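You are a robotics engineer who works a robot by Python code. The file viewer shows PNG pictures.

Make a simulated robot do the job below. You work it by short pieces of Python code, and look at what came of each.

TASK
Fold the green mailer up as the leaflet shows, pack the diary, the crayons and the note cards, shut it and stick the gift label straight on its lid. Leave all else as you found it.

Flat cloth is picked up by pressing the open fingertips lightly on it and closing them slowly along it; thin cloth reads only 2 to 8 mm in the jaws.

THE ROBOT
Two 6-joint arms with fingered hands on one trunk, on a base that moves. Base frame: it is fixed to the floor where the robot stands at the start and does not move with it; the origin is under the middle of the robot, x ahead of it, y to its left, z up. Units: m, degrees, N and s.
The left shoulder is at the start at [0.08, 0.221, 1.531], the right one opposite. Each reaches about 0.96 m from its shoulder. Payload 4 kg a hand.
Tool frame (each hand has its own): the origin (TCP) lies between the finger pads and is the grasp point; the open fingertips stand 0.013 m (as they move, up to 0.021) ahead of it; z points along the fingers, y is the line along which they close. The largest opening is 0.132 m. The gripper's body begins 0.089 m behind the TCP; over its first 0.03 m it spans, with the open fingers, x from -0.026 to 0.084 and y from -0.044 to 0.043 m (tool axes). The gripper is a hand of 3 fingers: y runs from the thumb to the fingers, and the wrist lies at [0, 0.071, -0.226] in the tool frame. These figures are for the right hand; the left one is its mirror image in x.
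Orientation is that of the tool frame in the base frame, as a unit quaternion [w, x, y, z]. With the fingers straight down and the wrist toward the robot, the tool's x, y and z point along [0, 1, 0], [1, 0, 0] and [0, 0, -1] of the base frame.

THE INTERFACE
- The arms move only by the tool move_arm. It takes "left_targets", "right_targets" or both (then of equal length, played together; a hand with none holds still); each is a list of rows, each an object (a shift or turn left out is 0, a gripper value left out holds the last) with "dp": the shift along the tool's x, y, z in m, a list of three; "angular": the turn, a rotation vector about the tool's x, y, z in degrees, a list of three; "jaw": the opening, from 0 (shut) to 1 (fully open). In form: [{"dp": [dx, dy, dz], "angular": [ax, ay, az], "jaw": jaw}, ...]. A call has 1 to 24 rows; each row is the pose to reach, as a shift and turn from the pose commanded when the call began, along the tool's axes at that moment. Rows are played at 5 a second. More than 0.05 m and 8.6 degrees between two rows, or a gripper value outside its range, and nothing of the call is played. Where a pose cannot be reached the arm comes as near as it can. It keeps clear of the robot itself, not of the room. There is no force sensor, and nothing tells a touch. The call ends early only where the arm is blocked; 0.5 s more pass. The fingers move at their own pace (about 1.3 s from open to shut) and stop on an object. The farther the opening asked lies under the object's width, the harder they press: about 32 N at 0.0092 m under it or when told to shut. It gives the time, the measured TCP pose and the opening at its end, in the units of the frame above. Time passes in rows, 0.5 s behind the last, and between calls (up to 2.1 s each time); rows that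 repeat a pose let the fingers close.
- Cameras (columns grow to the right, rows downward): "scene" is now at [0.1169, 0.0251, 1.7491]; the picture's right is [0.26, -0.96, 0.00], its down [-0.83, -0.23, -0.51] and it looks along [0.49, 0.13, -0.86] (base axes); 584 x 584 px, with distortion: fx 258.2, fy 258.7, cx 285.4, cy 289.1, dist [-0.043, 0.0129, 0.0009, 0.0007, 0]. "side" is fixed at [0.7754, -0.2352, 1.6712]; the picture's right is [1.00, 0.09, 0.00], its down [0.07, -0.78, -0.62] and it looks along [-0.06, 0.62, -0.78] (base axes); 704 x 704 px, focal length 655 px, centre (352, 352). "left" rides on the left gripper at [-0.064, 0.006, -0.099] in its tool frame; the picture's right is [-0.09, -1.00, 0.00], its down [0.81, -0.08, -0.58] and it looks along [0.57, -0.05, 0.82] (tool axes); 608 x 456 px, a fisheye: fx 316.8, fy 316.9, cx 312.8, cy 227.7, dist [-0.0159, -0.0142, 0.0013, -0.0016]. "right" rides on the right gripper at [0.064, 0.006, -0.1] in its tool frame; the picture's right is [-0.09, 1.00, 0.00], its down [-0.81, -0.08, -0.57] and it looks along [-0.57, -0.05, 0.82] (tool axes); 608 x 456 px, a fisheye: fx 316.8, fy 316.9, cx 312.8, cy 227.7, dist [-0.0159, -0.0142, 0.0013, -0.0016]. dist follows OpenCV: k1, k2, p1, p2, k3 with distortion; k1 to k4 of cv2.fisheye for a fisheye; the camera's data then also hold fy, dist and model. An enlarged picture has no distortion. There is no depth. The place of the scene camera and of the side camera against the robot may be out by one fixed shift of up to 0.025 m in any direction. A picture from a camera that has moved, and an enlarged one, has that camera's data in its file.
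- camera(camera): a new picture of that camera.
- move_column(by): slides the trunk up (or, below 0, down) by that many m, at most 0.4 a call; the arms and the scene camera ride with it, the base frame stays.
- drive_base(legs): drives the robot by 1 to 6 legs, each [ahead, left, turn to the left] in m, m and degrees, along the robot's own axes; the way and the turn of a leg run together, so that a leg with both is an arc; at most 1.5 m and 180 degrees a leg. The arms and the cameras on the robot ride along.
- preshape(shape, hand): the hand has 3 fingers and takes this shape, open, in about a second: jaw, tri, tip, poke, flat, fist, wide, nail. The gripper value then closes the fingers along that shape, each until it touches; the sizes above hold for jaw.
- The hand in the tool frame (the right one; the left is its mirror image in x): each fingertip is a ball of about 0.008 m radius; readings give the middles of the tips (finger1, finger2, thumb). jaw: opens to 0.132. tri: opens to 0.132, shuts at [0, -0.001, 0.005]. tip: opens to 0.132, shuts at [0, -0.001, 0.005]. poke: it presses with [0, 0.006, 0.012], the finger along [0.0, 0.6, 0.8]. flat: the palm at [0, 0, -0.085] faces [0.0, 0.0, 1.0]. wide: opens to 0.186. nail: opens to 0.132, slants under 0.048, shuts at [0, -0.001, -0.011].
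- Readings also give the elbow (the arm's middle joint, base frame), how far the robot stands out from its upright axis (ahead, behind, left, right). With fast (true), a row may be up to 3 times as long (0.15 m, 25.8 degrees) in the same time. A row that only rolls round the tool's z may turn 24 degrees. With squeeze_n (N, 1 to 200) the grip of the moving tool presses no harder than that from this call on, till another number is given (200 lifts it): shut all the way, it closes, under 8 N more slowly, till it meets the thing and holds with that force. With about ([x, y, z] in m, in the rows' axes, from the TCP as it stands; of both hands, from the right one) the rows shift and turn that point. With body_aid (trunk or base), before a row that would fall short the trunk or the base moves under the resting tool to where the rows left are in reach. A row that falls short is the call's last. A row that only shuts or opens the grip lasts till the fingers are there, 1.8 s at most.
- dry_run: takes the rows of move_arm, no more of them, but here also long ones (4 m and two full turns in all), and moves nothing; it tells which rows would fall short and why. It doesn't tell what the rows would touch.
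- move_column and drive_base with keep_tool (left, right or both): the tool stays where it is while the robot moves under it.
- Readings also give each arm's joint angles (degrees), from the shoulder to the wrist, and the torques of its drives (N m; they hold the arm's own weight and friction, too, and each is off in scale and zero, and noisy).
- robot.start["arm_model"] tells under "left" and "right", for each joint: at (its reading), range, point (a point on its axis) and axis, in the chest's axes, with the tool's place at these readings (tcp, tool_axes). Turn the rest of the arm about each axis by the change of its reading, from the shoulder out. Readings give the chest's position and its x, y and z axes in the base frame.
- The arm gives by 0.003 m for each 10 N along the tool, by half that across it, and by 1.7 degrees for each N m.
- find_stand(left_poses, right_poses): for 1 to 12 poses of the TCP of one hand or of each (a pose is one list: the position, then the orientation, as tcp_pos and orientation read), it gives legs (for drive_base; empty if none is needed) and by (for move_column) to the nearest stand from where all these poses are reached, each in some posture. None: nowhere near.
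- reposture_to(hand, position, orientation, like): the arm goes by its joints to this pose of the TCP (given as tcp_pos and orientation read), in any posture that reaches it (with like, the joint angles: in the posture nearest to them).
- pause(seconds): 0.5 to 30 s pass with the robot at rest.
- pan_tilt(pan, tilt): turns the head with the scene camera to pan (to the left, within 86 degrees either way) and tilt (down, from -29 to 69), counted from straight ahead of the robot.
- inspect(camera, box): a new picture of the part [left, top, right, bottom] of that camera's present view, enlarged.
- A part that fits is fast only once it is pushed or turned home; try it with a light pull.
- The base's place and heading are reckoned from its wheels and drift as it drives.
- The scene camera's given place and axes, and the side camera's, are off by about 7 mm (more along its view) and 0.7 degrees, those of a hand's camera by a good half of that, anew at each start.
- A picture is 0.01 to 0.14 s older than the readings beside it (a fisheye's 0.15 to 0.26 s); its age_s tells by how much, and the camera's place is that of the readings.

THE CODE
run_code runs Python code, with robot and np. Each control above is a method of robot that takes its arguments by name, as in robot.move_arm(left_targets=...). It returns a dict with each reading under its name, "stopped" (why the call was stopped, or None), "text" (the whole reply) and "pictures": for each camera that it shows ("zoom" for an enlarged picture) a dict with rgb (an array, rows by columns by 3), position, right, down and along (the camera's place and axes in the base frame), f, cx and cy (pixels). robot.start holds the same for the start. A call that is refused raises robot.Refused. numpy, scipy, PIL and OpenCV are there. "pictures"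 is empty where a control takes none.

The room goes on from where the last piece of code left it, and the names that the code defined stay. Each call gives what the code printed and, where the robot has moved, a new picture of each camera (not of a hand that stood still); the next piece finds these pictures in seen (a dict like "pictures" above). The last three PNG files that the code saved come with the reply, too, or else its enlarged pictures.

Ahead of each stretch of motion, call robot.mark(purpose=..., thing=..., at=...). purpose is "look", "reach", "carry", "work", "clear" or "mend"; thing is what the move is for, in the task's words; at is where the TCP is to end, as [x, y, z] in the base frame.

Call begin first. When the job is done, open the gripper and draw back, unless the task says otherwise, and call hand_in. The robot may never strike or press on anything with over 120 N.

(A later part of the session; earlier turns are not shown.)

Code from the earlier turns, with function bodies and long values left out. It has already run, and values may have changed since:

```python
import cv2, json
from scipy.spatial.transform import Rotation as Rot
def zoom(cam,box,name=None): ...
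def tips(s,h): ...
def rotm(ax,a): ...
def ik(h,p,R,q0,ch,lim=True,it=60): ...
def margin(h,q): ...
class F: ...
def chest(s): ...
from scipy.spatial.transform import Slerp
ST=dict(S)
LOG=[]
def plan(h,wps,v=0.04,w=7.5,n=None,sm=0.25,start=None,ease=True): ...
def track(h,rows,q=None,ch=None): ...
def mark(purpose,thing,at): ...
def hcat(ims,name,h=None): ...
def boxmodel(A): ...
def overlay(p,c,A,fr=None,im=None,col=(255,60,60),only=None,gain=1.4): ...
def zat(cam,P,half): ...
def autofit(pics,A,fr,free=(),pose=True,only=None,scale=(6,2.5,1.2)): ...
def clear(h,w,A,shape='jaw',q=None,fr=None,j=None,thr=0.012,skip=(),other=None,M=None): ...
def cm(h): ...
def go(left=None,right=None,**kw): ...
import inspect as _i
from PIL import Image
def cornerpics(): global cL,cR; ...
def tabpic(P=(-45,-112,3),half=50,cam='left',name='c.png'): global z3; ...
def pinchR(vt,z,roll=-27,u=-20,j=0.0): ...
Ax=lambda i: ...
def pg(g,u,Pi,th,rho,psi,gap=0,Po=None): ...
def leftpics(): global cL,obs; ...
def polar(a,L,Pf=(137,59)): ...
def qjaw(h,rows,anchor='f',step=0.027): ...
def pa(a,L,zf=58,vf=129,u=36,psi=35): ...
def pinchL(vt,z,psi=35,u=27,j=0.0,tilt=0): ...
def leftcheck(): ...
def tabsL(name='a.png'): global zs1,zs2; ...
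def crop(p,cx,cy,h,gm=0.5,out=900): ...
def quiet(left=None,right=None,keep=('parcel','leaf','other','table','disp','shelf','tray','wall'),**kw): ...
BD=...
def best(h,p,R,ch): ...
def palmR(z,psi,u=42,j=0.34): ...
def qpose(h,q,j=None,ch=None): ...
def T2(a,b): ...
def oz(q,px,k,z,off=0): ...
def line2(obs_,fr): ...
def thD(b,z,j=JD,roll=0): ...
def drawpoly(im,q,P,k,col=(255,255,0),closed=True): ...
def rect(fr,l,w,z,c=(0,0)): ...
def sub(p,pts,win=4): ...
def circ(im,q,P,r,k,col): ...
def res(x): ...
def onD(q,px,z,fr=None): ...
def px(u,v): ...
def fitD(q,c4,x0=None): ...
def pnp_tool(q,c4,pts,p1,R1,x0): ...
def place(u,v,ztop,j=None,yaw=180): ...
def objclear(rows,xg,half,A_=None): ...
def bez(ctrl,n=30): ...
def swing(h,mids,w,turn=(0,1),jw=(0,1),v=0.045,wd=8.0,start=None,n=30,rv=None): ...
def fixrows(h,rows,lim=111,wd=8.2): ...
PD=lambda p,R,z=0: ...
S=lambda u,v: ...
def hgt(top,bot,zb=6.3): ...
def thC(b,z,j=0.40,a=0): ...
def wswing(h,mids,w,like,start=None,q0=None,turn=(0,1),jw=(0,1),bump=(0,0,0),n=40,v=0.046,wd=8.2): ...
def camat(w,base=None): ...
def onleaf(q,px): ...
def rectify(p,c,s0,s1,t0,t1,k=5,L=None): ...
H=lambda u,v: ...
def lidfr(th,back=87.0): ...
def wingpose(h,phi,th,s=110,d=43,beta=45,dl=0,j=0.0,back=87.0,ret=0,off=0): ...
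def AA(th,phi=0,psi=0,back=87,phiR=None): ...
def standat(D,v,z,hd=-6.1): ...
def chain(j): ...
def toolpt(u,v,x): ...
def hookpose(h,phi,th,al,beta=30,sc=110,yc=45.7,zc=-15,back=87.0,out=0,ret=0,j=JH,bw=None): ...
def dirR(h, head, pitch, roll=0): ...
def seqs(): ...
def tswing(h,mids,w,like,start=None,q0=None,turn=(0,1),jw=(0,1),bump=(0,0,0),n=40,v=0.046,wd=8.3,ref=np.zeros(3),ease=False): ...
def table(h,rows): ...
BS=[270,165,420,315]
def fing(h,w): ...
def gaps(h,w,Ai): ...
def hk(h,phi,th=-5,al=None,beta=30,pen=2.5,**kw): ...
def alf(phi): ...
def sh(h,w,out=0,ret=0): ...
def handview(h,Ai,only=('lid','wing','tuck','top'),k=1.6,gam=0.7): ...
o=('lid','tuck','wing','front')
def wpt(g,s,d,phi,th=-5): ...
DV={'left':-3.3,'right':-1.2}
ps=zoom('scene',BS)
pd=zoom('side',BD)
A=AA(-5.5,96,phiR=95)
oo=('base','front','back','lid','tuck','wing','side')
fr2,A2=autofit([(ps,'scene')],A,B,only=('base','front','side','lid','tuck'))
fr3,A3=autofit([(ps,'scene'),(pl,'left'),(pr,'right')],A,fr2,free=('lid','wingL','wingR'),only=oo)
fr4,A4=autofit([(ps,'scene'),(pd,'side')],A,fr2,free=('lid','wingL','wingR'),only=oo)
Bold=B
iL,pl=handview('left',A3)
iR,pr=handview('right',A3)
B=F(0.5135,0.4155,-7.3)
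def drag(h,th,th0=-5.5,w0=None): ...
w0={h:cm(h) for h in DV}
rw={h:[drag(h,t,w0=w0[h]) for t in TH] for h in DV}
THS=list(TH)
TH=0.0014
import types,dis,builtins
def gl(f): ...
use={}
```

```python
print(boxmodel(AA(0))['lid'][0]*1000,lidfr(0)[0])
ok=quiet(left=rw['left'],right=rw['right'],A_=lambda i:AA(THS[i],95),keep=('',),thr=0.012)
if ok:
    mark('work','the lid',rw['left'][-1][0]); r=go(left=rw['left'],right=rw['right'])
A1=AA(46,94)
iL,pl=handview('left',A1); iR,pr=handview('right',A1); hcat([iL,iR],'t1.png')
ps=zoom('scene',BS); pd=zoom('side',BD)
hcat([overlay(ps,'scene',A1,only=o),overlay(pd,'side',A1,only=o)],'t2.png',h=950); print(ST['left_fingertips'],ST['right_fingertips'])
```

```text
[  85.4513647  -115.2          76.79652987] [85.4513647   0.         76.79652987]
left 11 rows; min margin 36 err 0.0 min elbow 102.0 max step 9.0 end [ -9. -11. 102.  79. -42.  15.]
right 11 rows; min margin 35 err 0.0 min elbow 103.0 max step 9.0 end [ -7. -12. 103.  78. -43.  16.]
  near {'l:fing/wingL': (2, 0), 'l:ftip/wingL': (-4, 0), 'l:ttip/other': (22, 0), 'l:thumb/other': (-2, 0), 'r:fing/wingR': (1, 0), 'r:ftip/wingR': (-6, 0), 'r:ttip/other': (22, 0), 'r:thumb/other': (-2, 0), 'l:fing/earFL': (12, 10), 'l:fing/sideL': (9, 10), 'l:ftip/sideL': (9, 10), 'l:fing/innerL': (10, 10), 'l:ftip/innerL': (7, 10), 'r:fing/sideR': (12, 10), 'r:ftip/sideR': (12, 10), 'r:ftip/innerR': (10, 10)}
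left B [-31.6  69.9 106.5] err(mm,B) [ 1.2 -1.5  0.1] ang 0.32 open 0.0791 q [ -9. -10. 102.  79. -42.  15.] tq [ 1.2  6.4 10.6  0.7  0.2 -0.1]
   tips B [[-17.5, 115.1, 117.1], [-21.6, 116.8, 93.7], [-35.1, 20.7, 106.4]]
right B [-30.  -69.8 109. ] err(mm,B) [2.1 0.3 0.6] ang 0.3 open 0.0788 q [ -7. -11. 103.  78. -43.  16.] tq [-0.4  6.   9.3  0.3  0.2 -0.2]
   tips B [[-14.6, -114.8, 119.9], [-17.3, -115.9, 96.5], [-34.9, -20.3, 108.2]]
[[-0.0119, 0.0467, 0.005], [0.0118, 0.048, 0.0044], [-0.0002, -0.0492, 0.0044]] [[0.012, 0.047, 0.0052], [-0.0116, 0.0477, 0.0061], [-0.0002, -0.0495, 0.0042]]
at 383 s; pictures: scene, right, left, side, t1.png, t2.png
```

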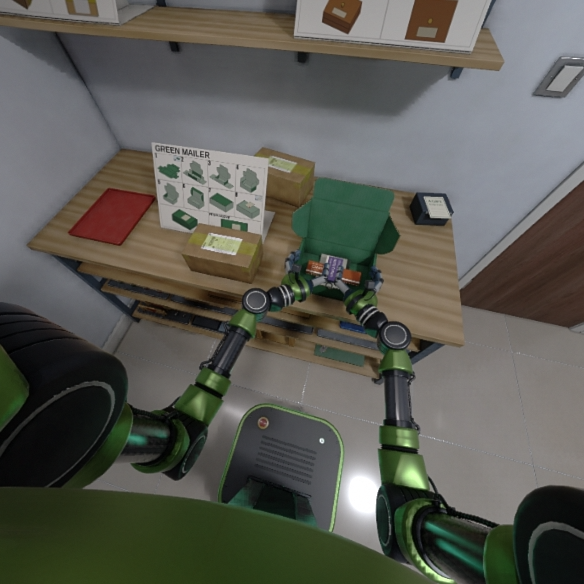

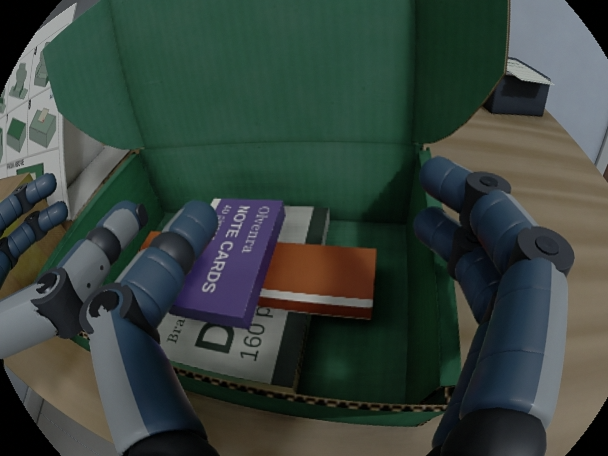

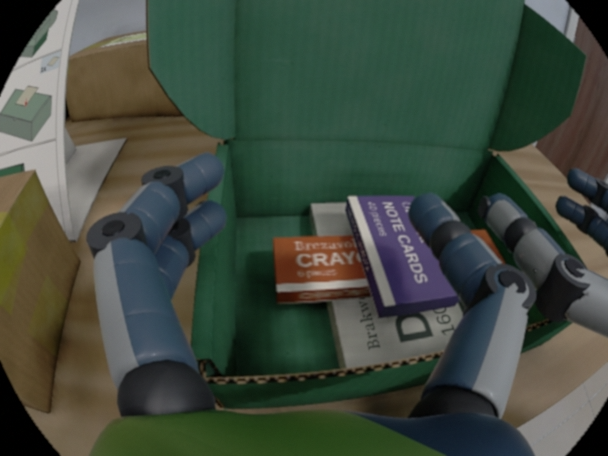

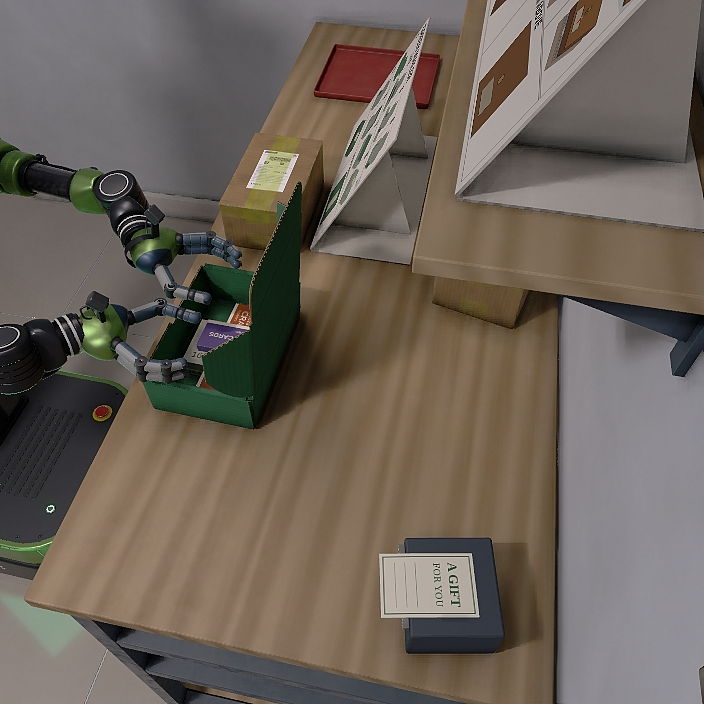

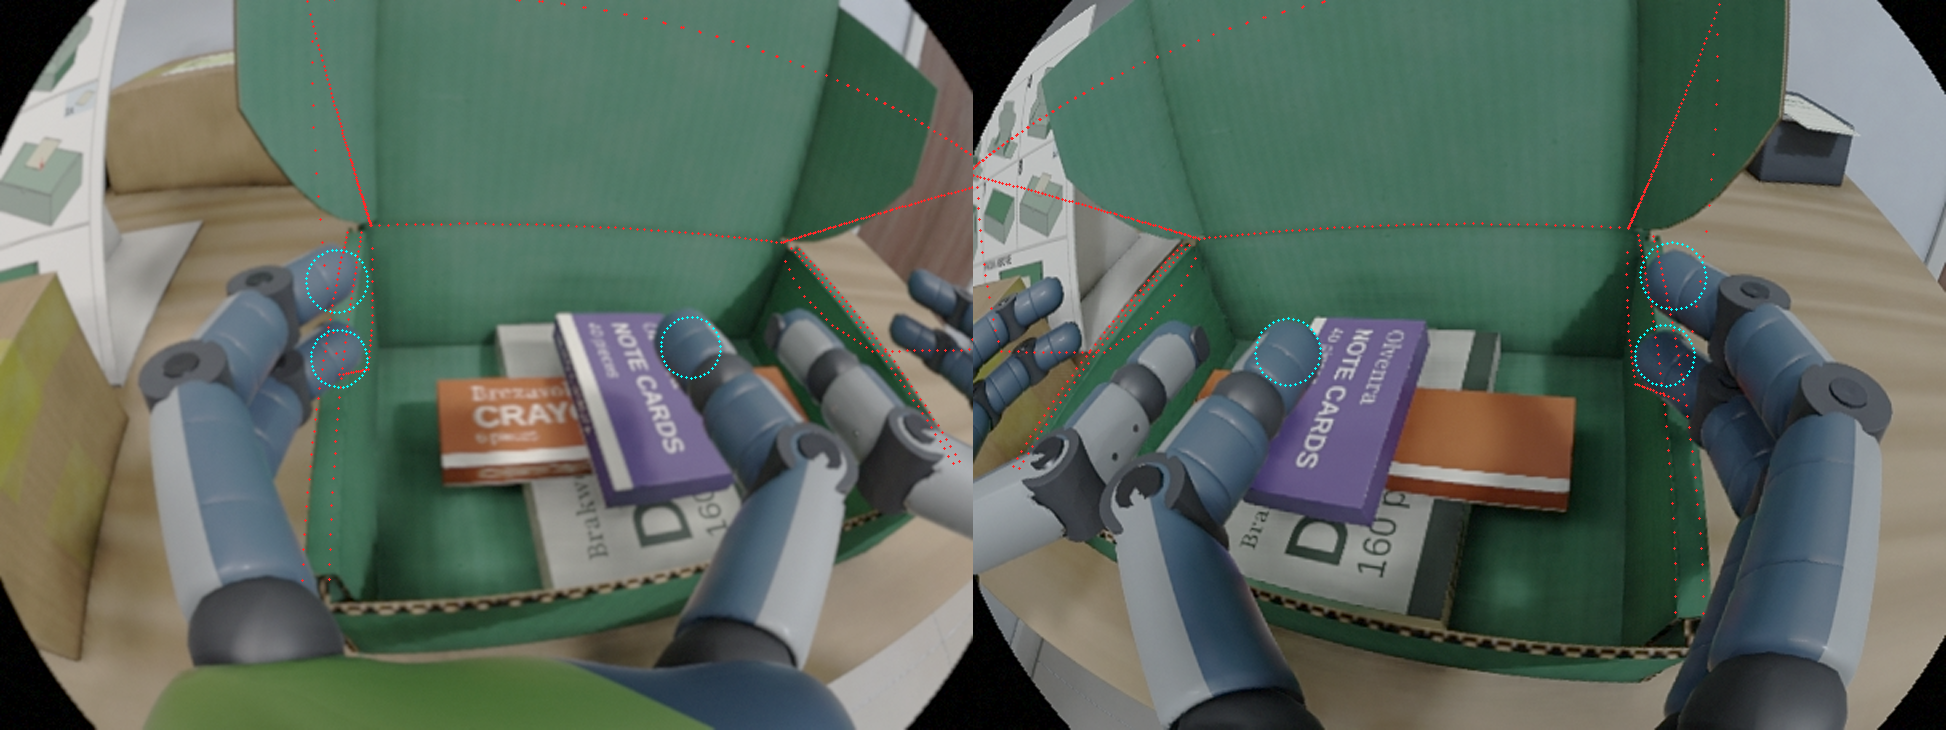

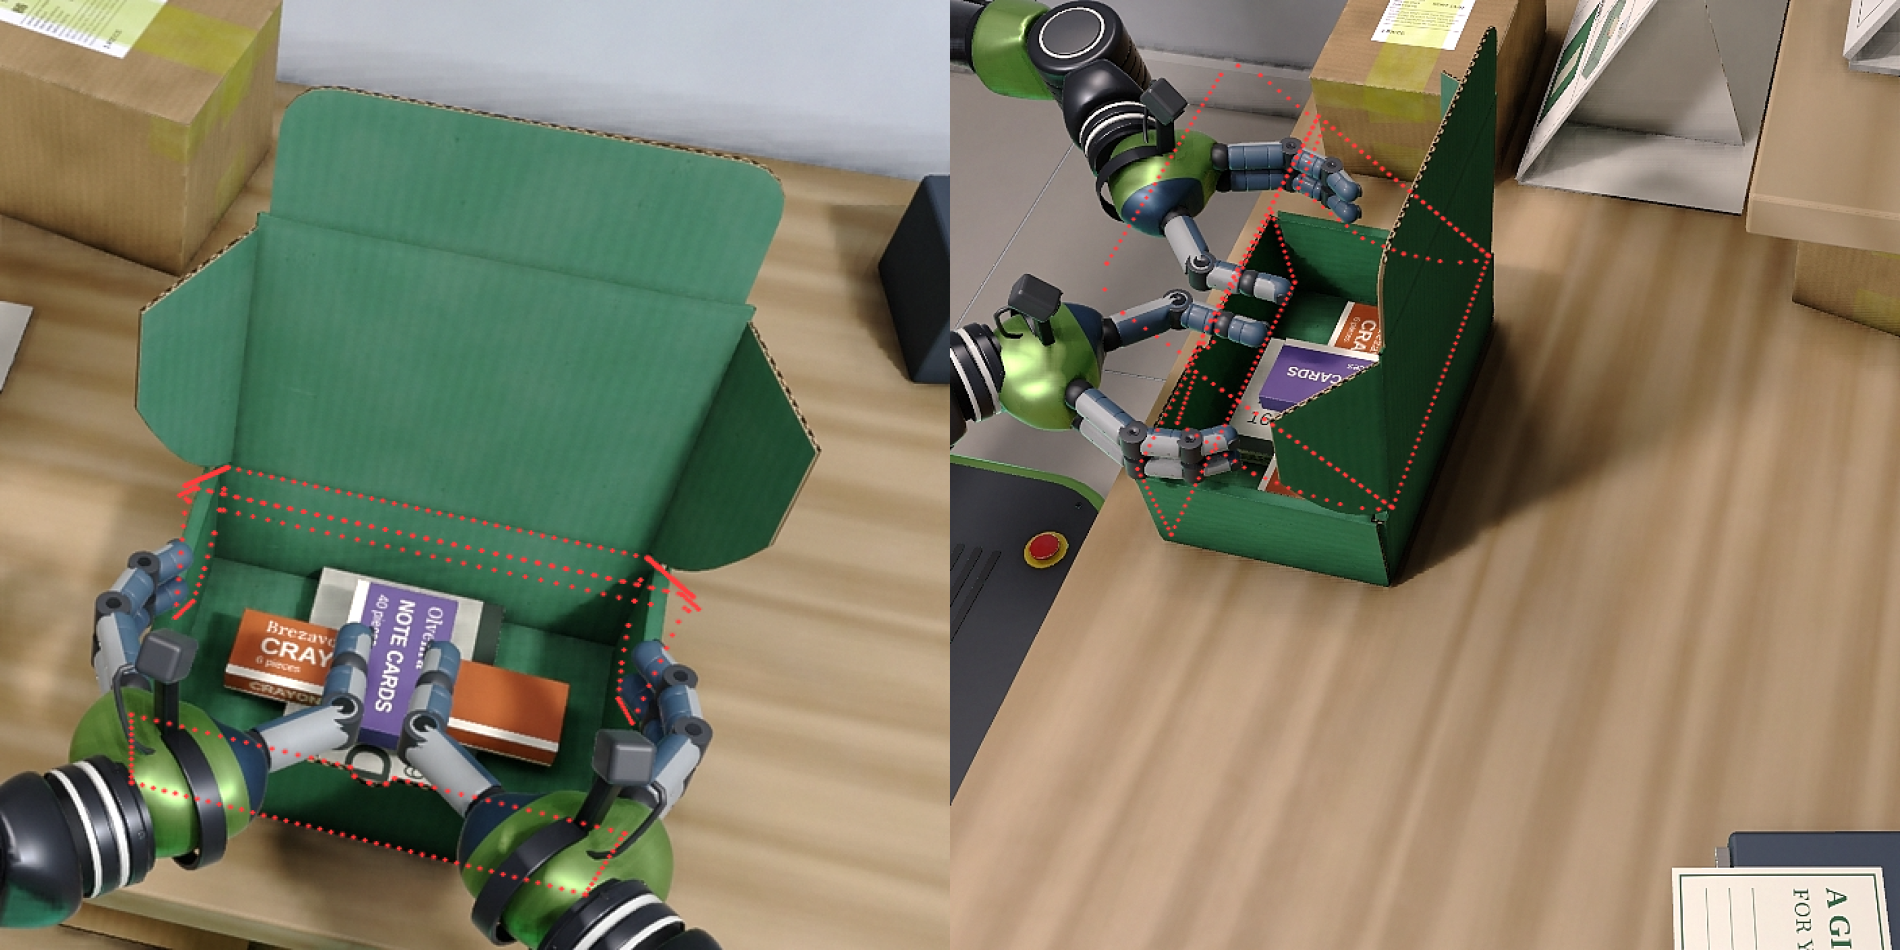

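```python
A=AA(-5.5,48)
fr2,A2=autofit([(ps,'scene')],A,B,free=('wingL','wingR'),only=('base','front','side','lid','tuck','wing'))
fr3,A3=autofit([(ps,'scene'),(pd,'side')],A2,fr2,free=('wingL','wingR','lid'),pose=False,only=('lid','tuck','wing')) if 0 else (fr2,A2)
ims=[]
for c_,g,hf in(('left',1,38),('right',-1,38),('scene',1,13),('scene',-1,13)):
    p=zat(c_,B.P([0.078,g*0.119,0.08]),hf); ims.append(cv2.resize(np.clip((p['rgb']/255.)**0.55*255,0,255).astype(np.uint8),(800,800),interpolation=cv2.INTER_CUBIC))
Image.fromarray(np.vstack([np.hstack(ims[:2]),np.hstack(ims[2:])])).save('t1.png')
for l in LOG[-4:]: print(l['time_s'],np.round(l['left_joint torques'],1)[[0,1,3,4,5,6]],np.round(l['right_joint torques'],1)[[0,1,3,4,5,6]])
```

```text
fit [0.5134 0.4154 0.8012] -7.41 {'wingL': np.float64(47.6), 'wingR': np.float64(54.1)} inl 0.69
370.4 [ 1.9 12.1  8.4  0.6  0.6 -0. ] [-1.  10.3  8.3 -1.2  0.4  0.1]
376.3 [ 1.3 14.4  9.   0.8  0.5  0. ] [-0.8 15.3  8.9  0.5  0.5 -0.2]
379.6 [-3.1 11.6  8.   1.5  0.4 -0.1] [-4.9 12.4  8.6  1.9  0.3 -0.1]
382.6 [ 1.2  6.4 10.6  0.7  0.2 -0.1] [-0.4  6.   9.3  0.3  0.2 -0.2]
at 383 s; pictures: t1.png
```

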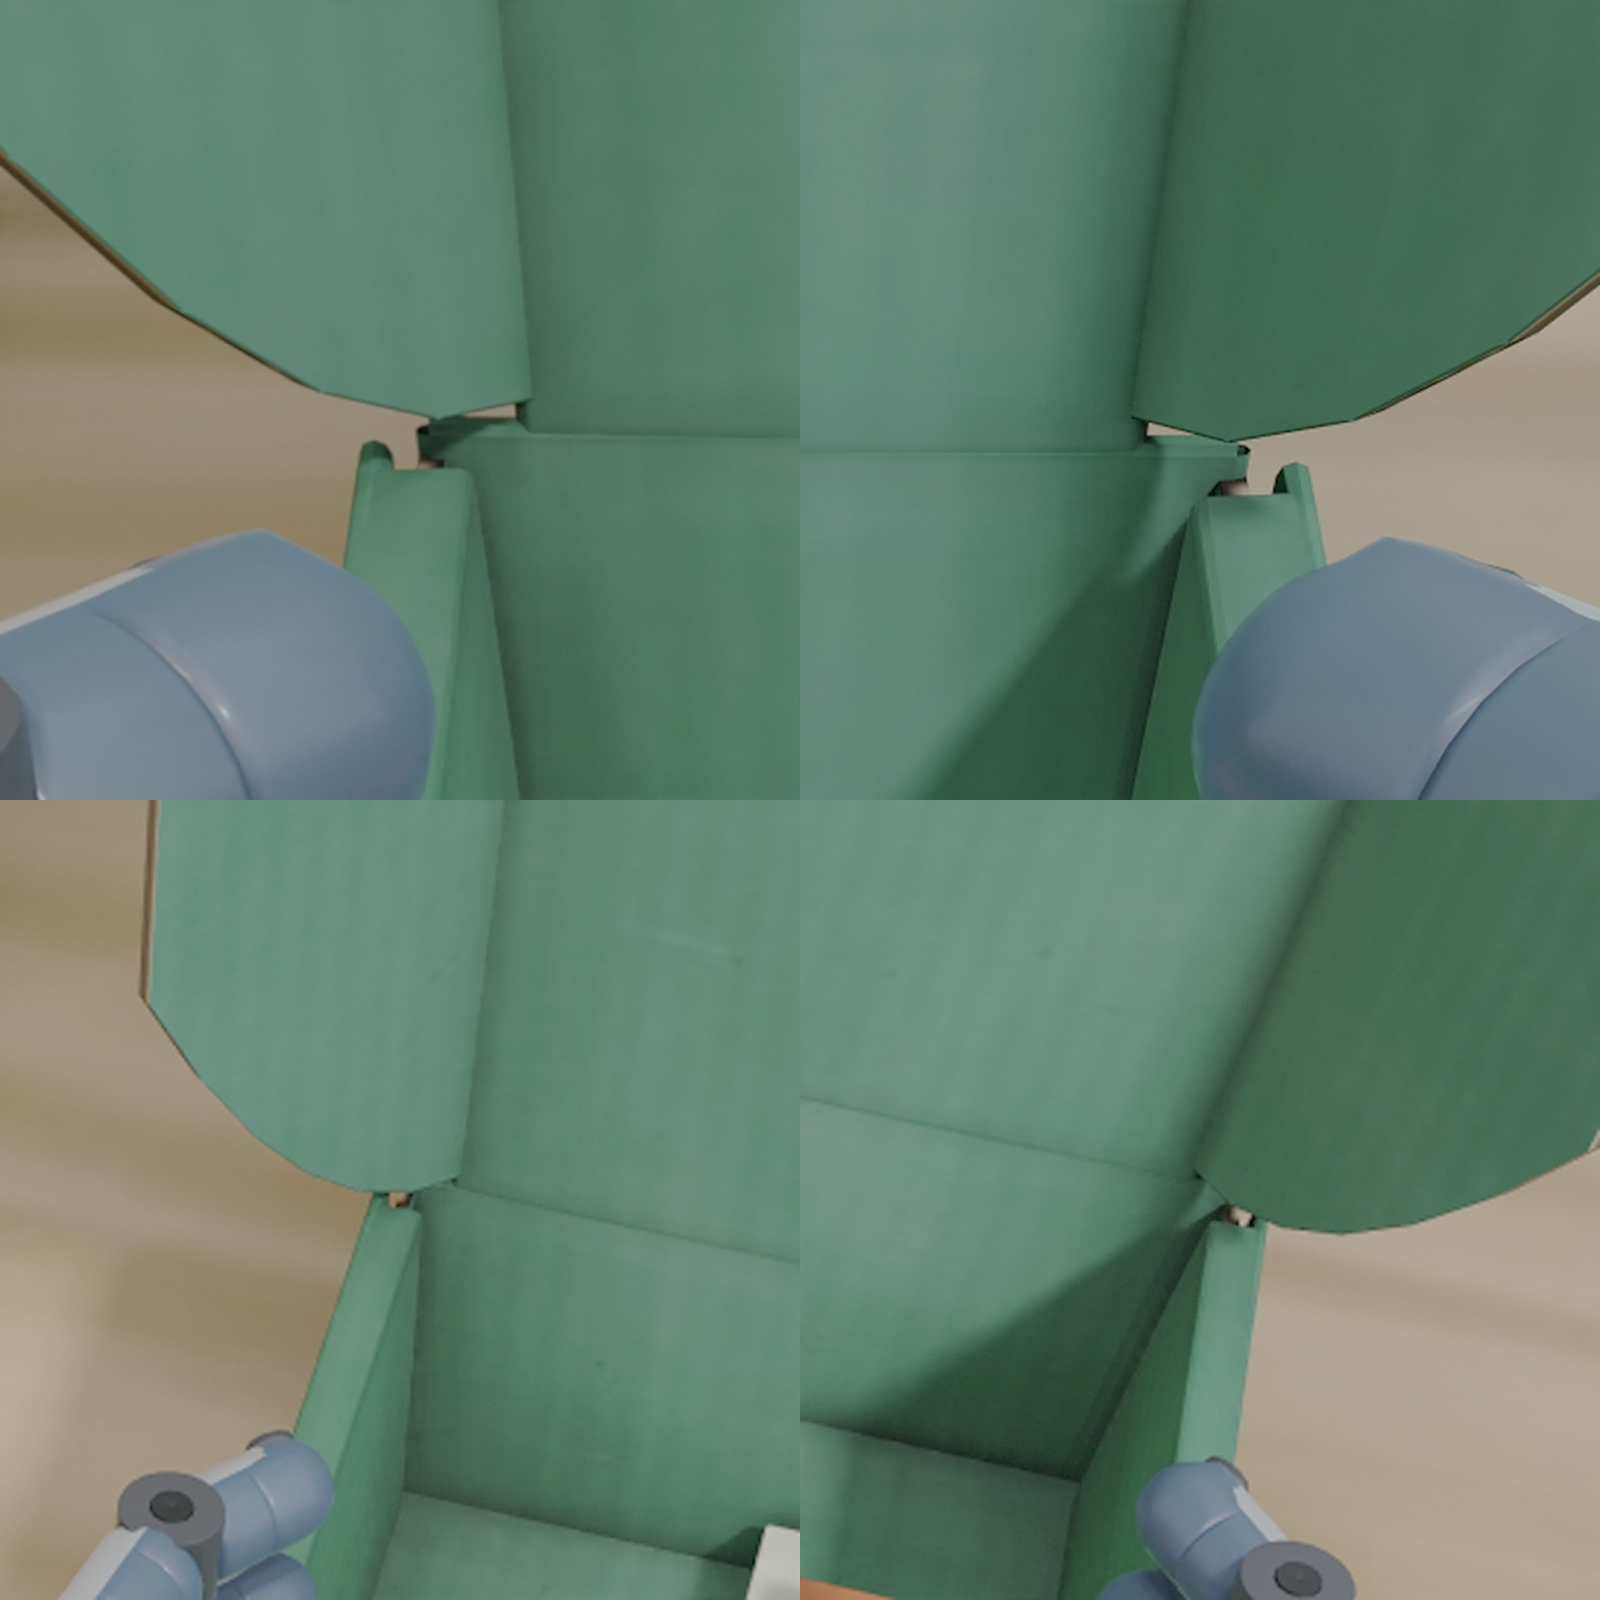

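```python
B=fr2; A=A2; print(A['lid'])
PHI0={'left':47.6,'right':54.1}
def wp(h,phi,th,dl=0,**kw): return wingpose(h,phi,th,**{**dict(s=104,d=45,beta=44,dl=dl),**kw})
for h in PHI0:
    seq=[wp(h,PHI0[h],-5.5,8,ret=45,j=0.3),wp(h,PHI0[h],-5.5,8),wp(h,70,-5.5,2),wp(h,95,-5.5,-6)]+[wp(h,94,t,-6) for t in (5,15,25,32,40)]+[wp(h,89,40,-6)]
    q=ik(h,seq[0][0],seq[0][1],[7,14,0,106,59,-87,61],chest(ST),lim=False)[0]
    for w,(x,e) in zip(seq,track(h,seq,q=q)): print(h[0],(B.inv(w[0])*1000).round(0),x.round(0)[[0,1,3,4,5,6]],round(margin(h,x)))
    print(clear(h,seq[-1],AA(40,89,0),'jaw',x,j=0,thr=0.02))
for psi in (45,60,75,85,95,105): print(psi,{k:v for k,v in clear('right',seq[-1],AA(40,89,psi),'jaw',x,j=0,thr=0.04).items() if 'tuck' in k})
```

```text
-2.5
l [ 35. 164. 220.] [   9.   27.   96.   61. -115.   59.] 0
l [ 60. 147. 187.] [   7.   28.   89.   58. -110.   53.] 5
l [ 51. 132. 188.] [  2.  21. 100.  53. -96.  71.] 19
l [ 48. 111. 188.] [ -4.  16. 106.  41. -80.  89.] 35
l [ 28. 112. 179.] [ -4.   8. 111.  44. -70.  79.] 36
l [ 11. 112. 168.] [ -4.  -0. 113.  49. -59.  66.] 34
l [ -3. 112. 154.] [ -5.  -6. 111.  59. -48.  48.] 36
l [-12. 112. 142.] [ -5.  -9. 107.  70. -42.  31.] 40
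l [-20. 112. 128.] [ -5. -11. 101.  88. -39.   7.] 46
l [-20. 117. 128.] [ -2. -10. 102.  84. -46.   8.] 45
{'ttip/wingL': -1, 'fing/wingL': 9, 'thumb/wingL': 5, 'ftip/wingL': -1}
r [  30. -157.  221.] [   8.   23.  104.   58. -110.   66.] 5
r [  56. -143.  187.] [   7.   24.   96.   55. -105.   60.] 10
r [  51. -132.  188.] [  4.  20. 102.  52. -96.  72.] 19
r [  48. -111.  188.] [ -3.  15. 108.  40. -80.  91.] 35
r [  28. -112.  179.] [ -3.   6. 113.  43. -70.  80.] 34
r [  11. -112.  168.] [ -4.  -1. 114.  47. -58.  67.] 33
r [  -3. -112.  154.] [ -4.  -8. 112.  57. -47.  49.] 35
r [ -12. -112.  142.] [ -4. -10. 109.  69. -41.  31.] 38
r [ -20. -112.  128.] [ -5. -12. 103.  87. -37.   7.] 44
r [ -20. -117.  128.] [ -1. -11. 103.  84. -45.   8.] 44
{'ttip/wingR': -1, 'fing/wingR': 9, 'thumb/wingR': 5, 'ftip/wingR': -1}
45 {'cam/tuck': 32}
60 {'cam/tuck': 36}
75 {'palm/tuck': 40, 'thumb/tuck': 25}
85 {'thumb/tuck': 16}
95 {'ttip/tuck': 40, 'fing/tuck': 36, 'thumb/tuck': 6, 'ftip/tuck': 37}
105 {'ttip/tuck': 30, 'fing/tuck': 29, 'thumb/tuck': 0, 'ftip/tuck': 30}
at 383 s; pictures: none, as the robot has not moved
```

```python
BE=40
rw={}
for h in PHI0:
    g=1 if h=='left' else -1; c=cm(h)
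    w1=wp(h,PHI0[h],-5.5,22,beta=28,ret=48,j=0.28); w2=wp(h,PHI0[h],-5.5,13,beta=BE,j=0.28)
    mid=[B.P([-0.035,g*0.135,0.16]),Slerp([0,1],Rot.from_matrix([c[1],w1[1]]))(0.55).as_matrix(),0.4]
    rw[h]=plan(h,[mid,w1,w2],v=0.025,n=12)
table('left',rw['left']); table('right',rw['right'])
ok=quiet(left=rw['left'],right=rw['right'],keep=('',),thr=0.014)
```

```text
[-33.  74. 109.] [ -8. -11. 102.  78. -43.  17.] 80 0.59
[-33.  82. 116.] [ -6. -11. 105.  74. -47.  21.] 79 0.57
[-34.  96. 127.] [ -3. -10. 108.  70. -54.  26.] 76 0.52
[-34. 114. 142.] [  1.  -9. 112.  65. -63.  32.] 73 0.47
[-31. 131. 159.] [  5.  -6. 114.  62. -72.  37.] 69 0.41
[-19. 142. 175.] [  7.  -1. 115.  60. -80.  42.] 66 0.37
[ -2. 150. 191.] [  8.   4. 113.  59. -86.  46.] 63 0.33
[ 16. 156. 202.] [  8.  10. 110.  58. -92.  49.] 59 0.29
[ 34. 155. 201.] [  8.  16. 105.  57. -98.  51.] 54 0.28
[ 48. 151. 193.] [   7.   20.   99.   57. -101.   52.] 50 0.28
[ 57. 148. 188.] [   6.   23.   95.   57. -103.   52.] 47 0.28
[ 59. 147. 187.] [   6.   24.   94.   56. -104.   52.] 46 0.28
[-32. -73. 111.] [ -7. -11. 104.  76. -44.  17.] 80 0.59
[-32. -81. 117.] [ -5. -11. 106.  73. -47.  21.] 79 0.57
[-33. -94. 127.] [ -3. -11. 109.  68. -52.  27.] 76 0.53
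[ -34. -112.  142.] [  1. -10. 113.  63. -59.  34.] 73 0.47
[ -31. -129.  158.] [  4.  -8. 117.  59. -67.  40.] 69 0.41
[ -21. -139.  174.] [  5.  -4. 118.  56. -74.  46.] 66 0.37
[  -4. -145.  191.] [  6.   1. 118.  53. -80.  51.] 63 0.33
[  13. -148.  202.] [  6.   6. 116.  52. -86.  55.] 59 0.29
[  31. -147.  201.] [  6.  12. 111.  52. -92.  58.] 54 0.28
[  45. -145.  194.] [  6.  17. 105.  52. -96.  59.] 50 0.28
[  53. -143.  189.] [  6.  19. 102.  52. -99.  59.] 47 0.28
[  56. -143.  187.] [  6.  20. 100.  52. -99.  59.] 46 0.28
left 12 rows; min margin 11 err 0.0 min elbow 94.0 max step 9.0 end [   6.   24.   94.   56. -104.   52.]
right 12 rows; min margin 16 err 0.0 min elbow 100.0 max step 8.0 end [  6.  20. 100.  52. -99.  59.]
  near {'l:fing/sideL': (12, 0), 'l:ftip/sideL': (10, 0), 'l:fing/innerL': (13, 0), 'l:ftip/innerL': (9, 0), 'l:thumb/other': (27, 0), 'r:ftip/sideR': (13, 0), 'r:ftip/innerR': (12, 0), 'r:thumb/other': (27, 0), 'l:ftip/wingL': (5, 8), 'r:ftip/wingR': (5, 8)}
at 383 s; pictures: scene, side
```

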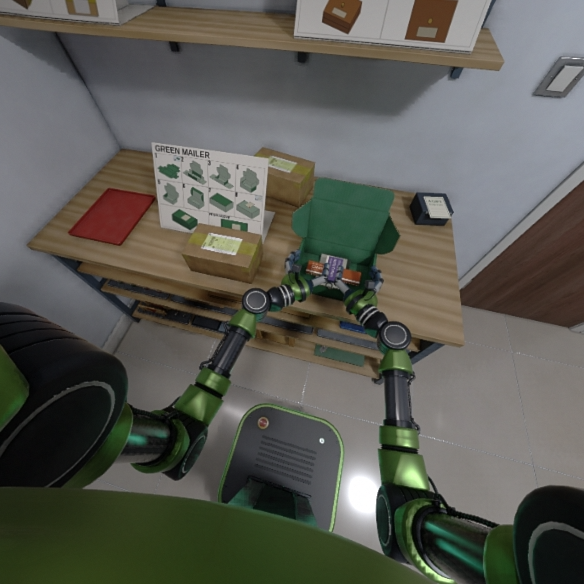

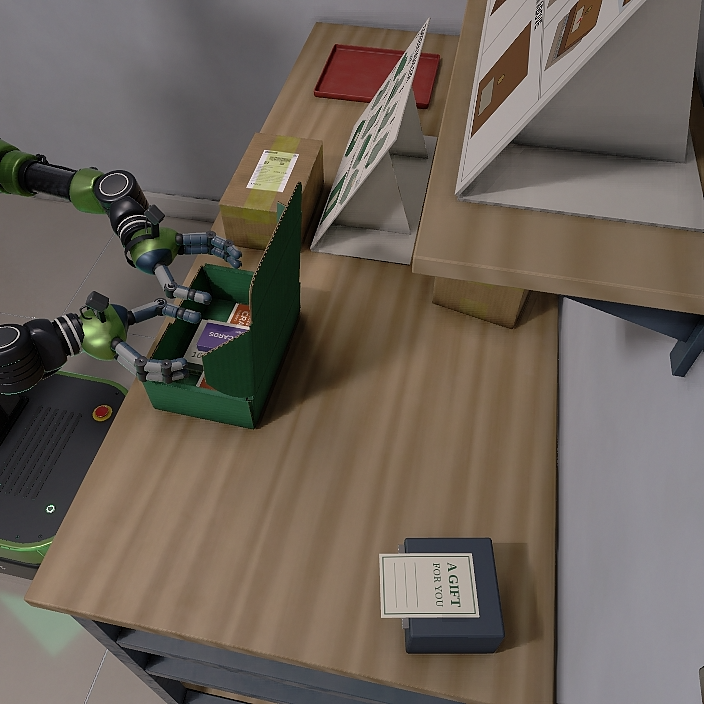

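```python
for h in PHI0:
    g=1 if h=='left' else -1; c=cm(h)
    w1=wp(h,PHI0[h],-5.5,22,beta=28,ret=48,j=0.28,off=10); w2=wp(h,PHI0[h],-5.5,13,beta=BE,j=0.28,d=44)
    mid=[B.P([-0.035,g*0.138,0.16]),Slerp([0,1],Rot.from_matrix([c[1],w1[1]]))(0.55).as_matrix(),0.4]
    rw[h]=plan(h,[mid,w1,w2],v=0.025,n=12)
if quiet(left=rw['left'],right=rw['right'],keep=('wing','lid','tuck','other','leaf'),thr=0.014):
    mark('mend','the wings of the lid',rw['left'][-1][0]); r=go(left=rw['left'],right=rw['right'])
iL,pl=handview('left',A); iR,pr=handview('right',A); hcat([iL,iR],'t1.png')
```

```text
left 12 rows; min margin 11 err 0.0 min elbow 94.0 max step 9.0 end [   6.   24.   94.   56. -104.   52.]
right 12 rows; min margin 16 err 0.0 min elbow 100.0 max step 8.0 end [  6.  20. 100.  52. -99.  59.]
  near {'l:thumb/other': (28, 0), 'r:thumb/other': (28, 0), 'l:ftip/wingL': (11, 8), 'r:ftip/wingR': (11, 8)}
left B [ 61.6 146.7 187.6] err(mm,B) [1.4 0.3 1.1] ang 0.14 open 0.0367 q [   6.   24.   94.   56. -104.   52.] tq [ 1.6 15.8  8.4  0.7  0.2  0. ]
   tips B [[86.1, 161.8, 195.5], [72.5, 172.2, 178.3], [48.8, 122.4, 182.4]]
right B [  58.3 -142.1  188.9] err(mm,B) [1.4 0.1 2. ] ang 0.32 open 0.0356 q [  6.  20. 100.  53. -99.  58.] tq [-0.2 16.2  7.8  0.5  0.4 -0.2]
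   tips B [[81.9, -158.9, 195.0], [66.5, -168.2, 178.9], [49.6, -115.8, 183.8]]
at 385 s; pictures: scene, right, left, side, t1.png
```

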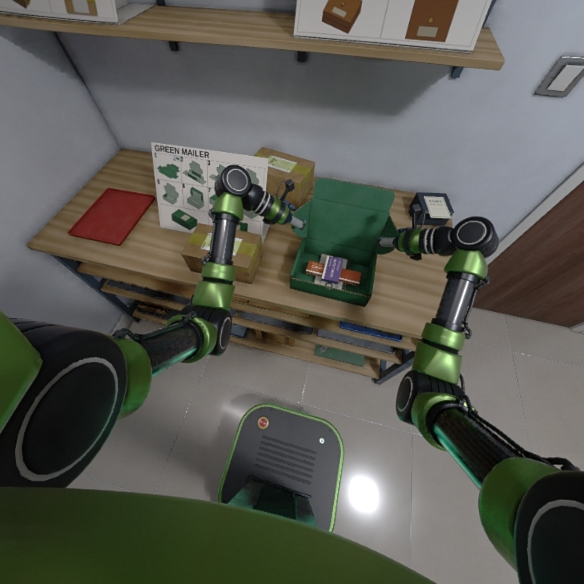

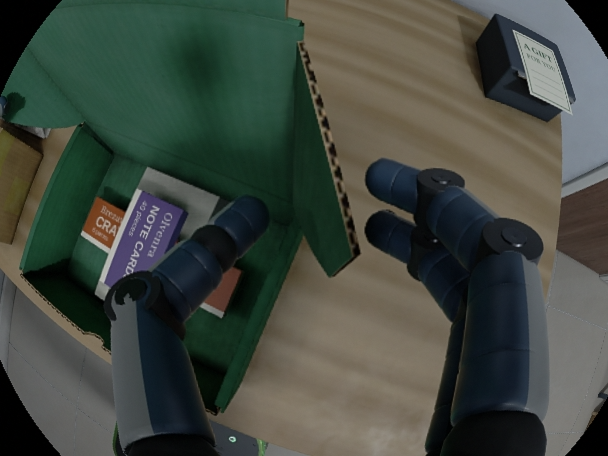

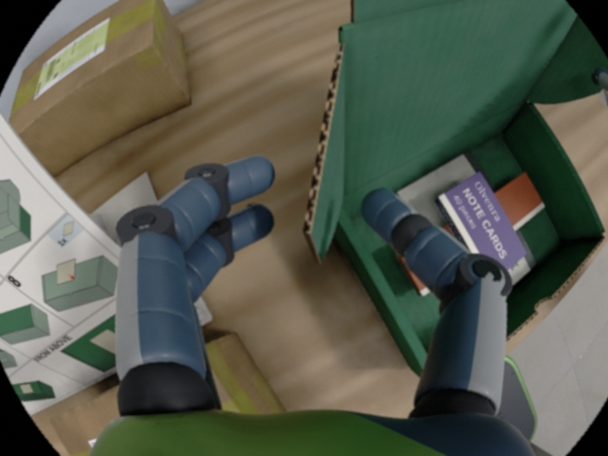

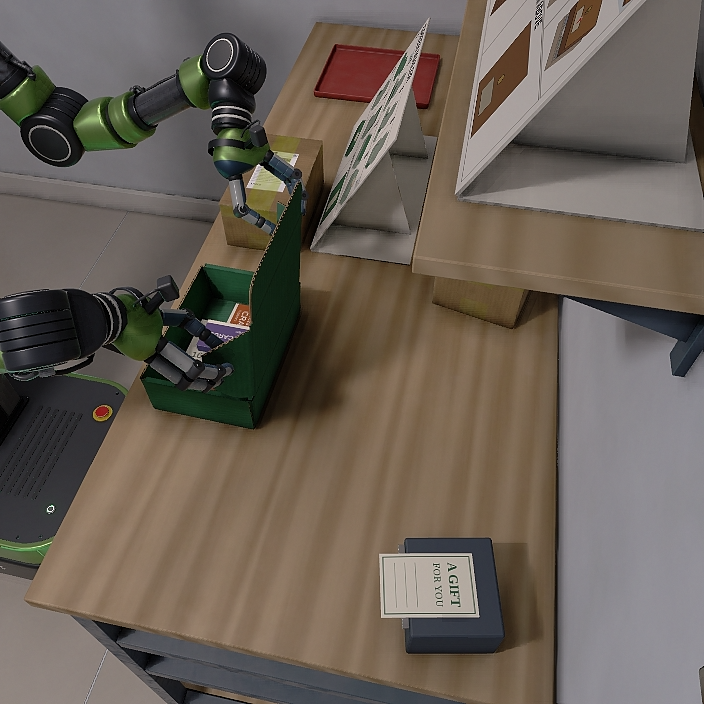

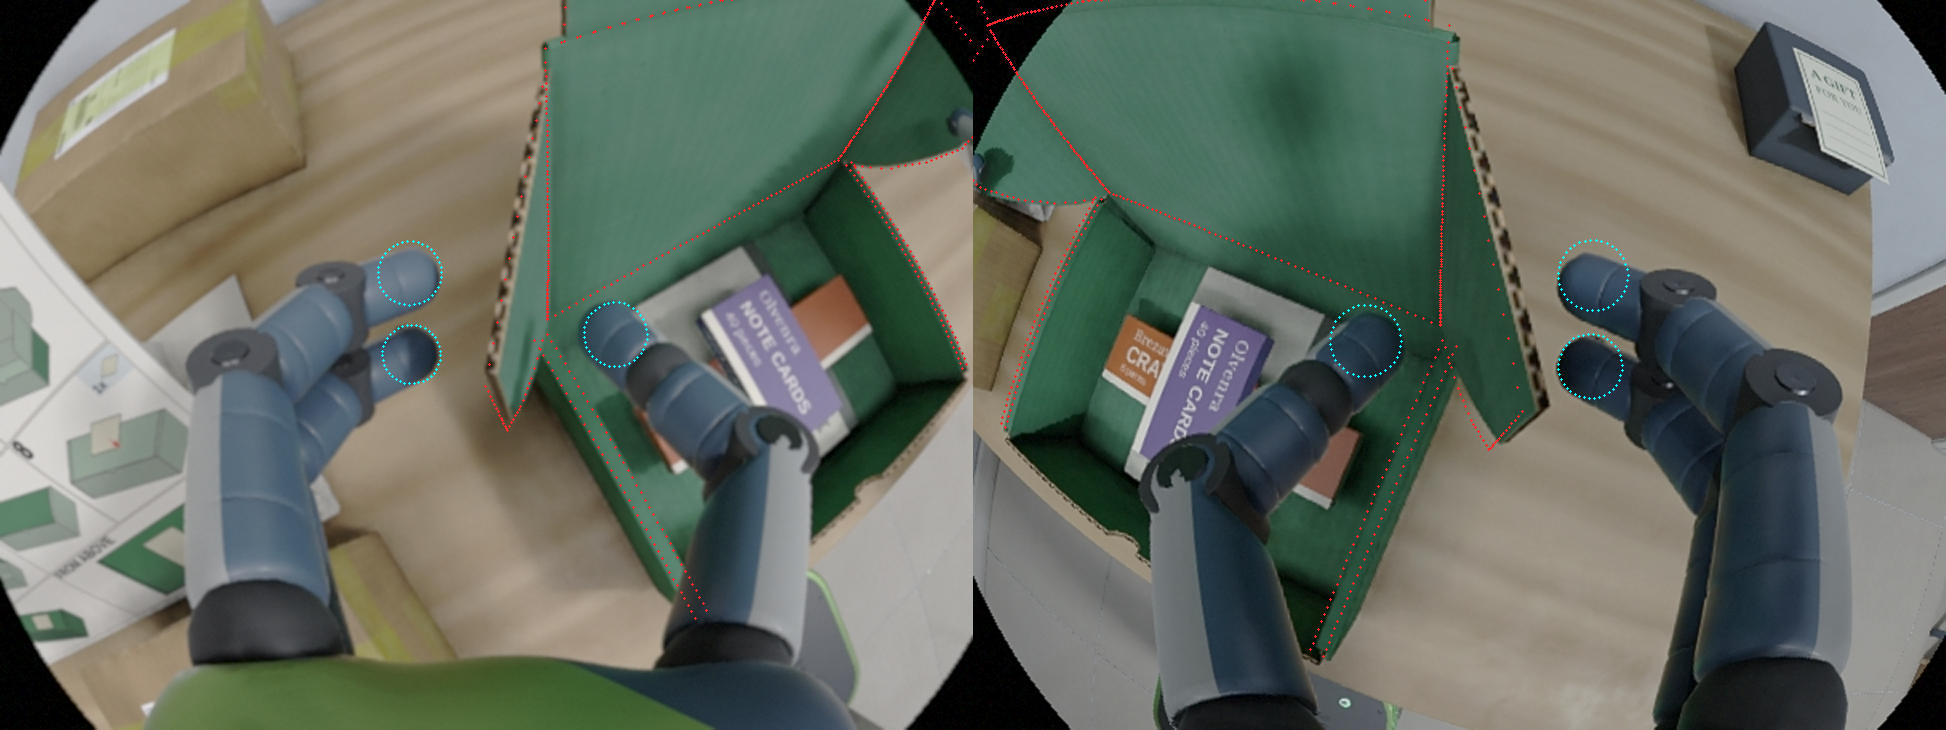

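```python
g1={'left':wp('left',47.6,-5.5,12,beta=BE,j=0.28,d=42.5),'right':wp('right',52,-5.5,12,beta=BE,j=0.28,d=42.5)}
mark('reach','the wings of the lid',g1['left'][0]); r=go(left=[g1['left'],g1['left'][:2]+[0.0]],right=[g1['right'],g1['right'][:2]+[0.0]],squeeze_n=28)
print(ST['left_fingertips'],ST['right_fingertips'])
iL,pl=handview('left',A); iR,pr=handview('right',A); hcat([iL,iR],'t1.png')
```

```text
left B [ 62.4 144.2 187.7] err(mm,B) [ 1.1 -1.3  1.3] ang 0.11 open 0.0007 q [   6.   25.   93.   57. -104.   52.] tq [ 4.2 16.7  9.   0.6  0.4  0. ]
   tips B [[76.7, 145.2, 194.4], [65.1, 156.1, 176.8], [61.6, 139.0, 185.2]]
right B [  61.1 -143.5  187.6] err(mm,B) [ 2.  -0.8  0.9] ang 0.23 open 0.0 q [   7.   22.   98.   55. -101.   56.] tq [-0.2 16.6  8.4  0.4  0.5 -0.2]
   tips B [[74.0, -142.6, 193.2], [60.7, -153.5, 176.0], [58.5, -135.4, 184.7]]
[[-0.0121, 0.0093, 0.0039], [0.0115, 0.0105, 0.005], [0.0, -0.005, 0.003]] [[0.0117, 0.006, 0.0048], [-0.0125, 0.0074, 0.0048], [-0.0004, -0.0086, 0.0027]]
at 388 s; pictures: scene, right, left, side, t1.png
```

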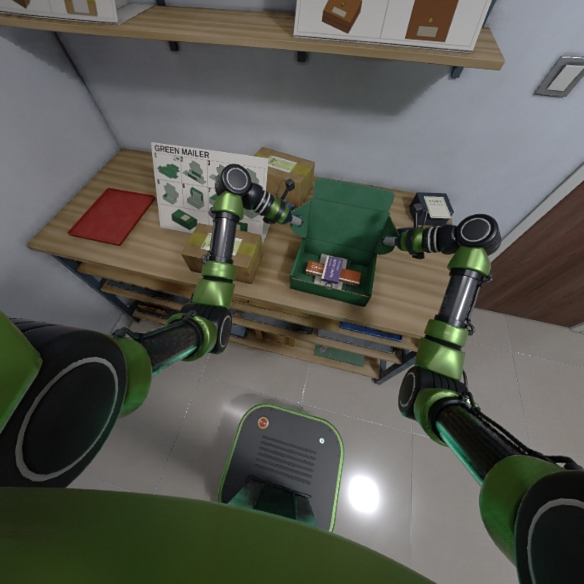

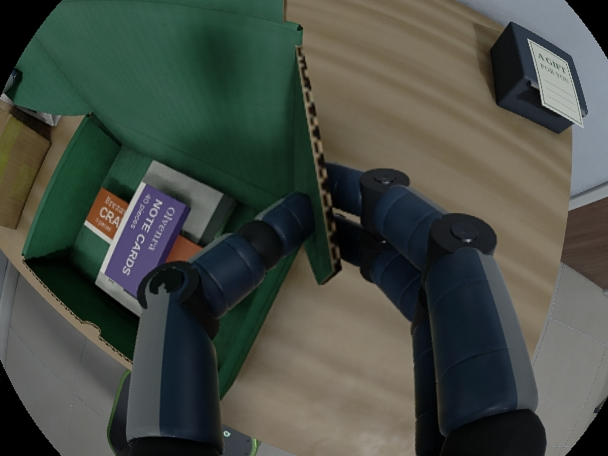

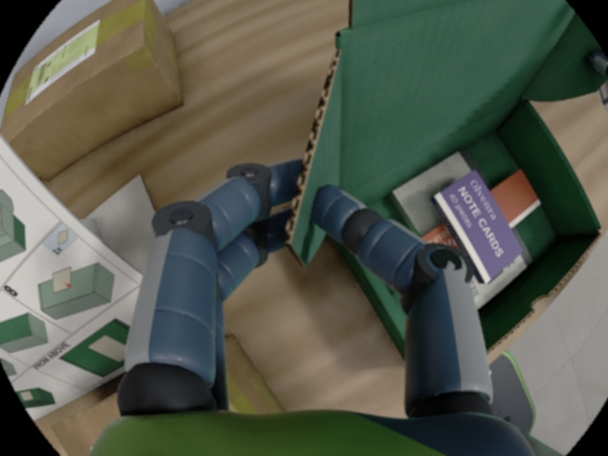

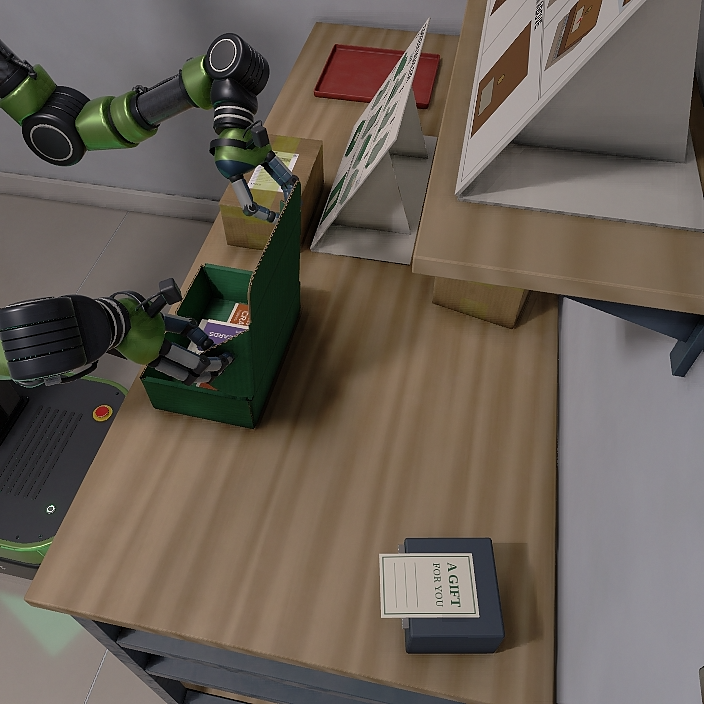

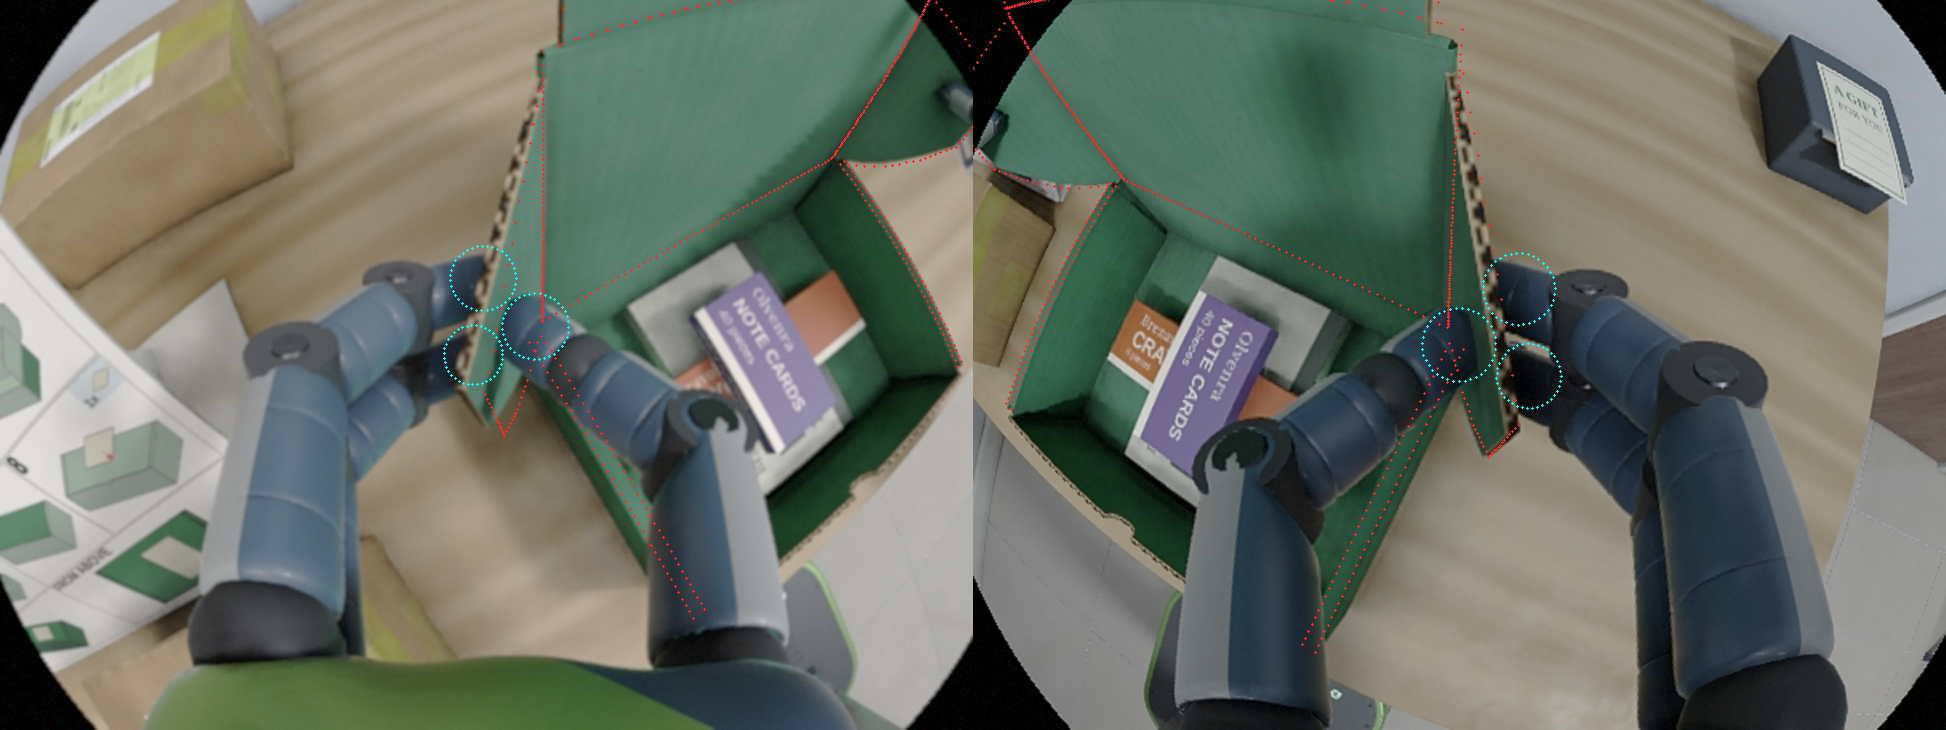

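```python
OFFW={'left':-3.0,'right':0.0}
P0={'left':47.6,'right':52}; rw={}
ts=[0.08,0.22,0.38,0.55,0.72,0.87,0.97,1.0]
for h in P0: rw[h]=[wp(h,P0[h]+(94-P0[h])*t,-5.5,12-17*t,beta=BE,d=42.5,off=OFFW[h]*min(1,t*2)) for t in ts]
if quiet(left=rw['left'],right=rw['right'],A_=lambda i:AA(-5.5,47.6+46.4*ts[i]),keep=('lid','tuck','other','leaf'),thr=0.014):
    mark('work','the wings of the lid',rw['left'][-1][0]); r=go(left=rw['left'],right=rw['right'])
print(ST['left_fingertips'],ST['right_fingertips'])
A1=AA(-5.5,94)
iL,pl=handview('left',A1); iR,pr=handview('right',A1); hcat([iL,iR],'t1.png')
ps=zoom('scene',BS); pd=zoom('side',BD)
hcat([overlay(ps,'scene',A1,only=o),overlay(pd,'side',A1,only=o)],'t2.png',h=950)
```

```text
left 8 rows; min margin 12 err 0.0 min elbow 95.0 max step 6.0 end [ -5.  14. 108.  40. -77.  86.]
right 8 rows; min margin 15 err 0.0 min elbow 100.0 max step 5.0 end [ -3.  13. 109.  40. -77.  87.]
  near {}
left B [ 52.  109.8 189. ] err(mm,B) [1.7 0.4 1.4] ang 0.32 open 0.0006 q [ -5.  15. 107.  40. -77.  86.] tq [-1.  14.1 10.4  1.4  0.8 -0.2]
   tips B [[63.3, 119.5, 194.1], [46.3, 118.5, 177.3], [54.1, 104.7, 187.2]]
right B [  52.1 -113.9  187.7] err(mm,B) [ 2.1 -1.5  0.1] ang 0.48 open 0.0 q [ -3.  14. 109.  39. -77.  87.] tq [-3.3 13.7  8.1  1.2  0.6 -0.1]
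   tips B [[63.8, -120.3, 192.2], [46.5, -120.6, 175.2], [53.9, -105.3, 185.9]]
[[-0.0121, 0.0093, 0.0039], [0.0118, 0.0094, 0.0041], [0.0, -0.005, 0.003]] [[0.0117, 0.006, 0.0048], [-0.0125, 0.0074, 0.0048], [-0.0004, -0.0086, 0.0027]]
at 390 s; pictures: scene, right, left, side, t1.png, t2.png
```

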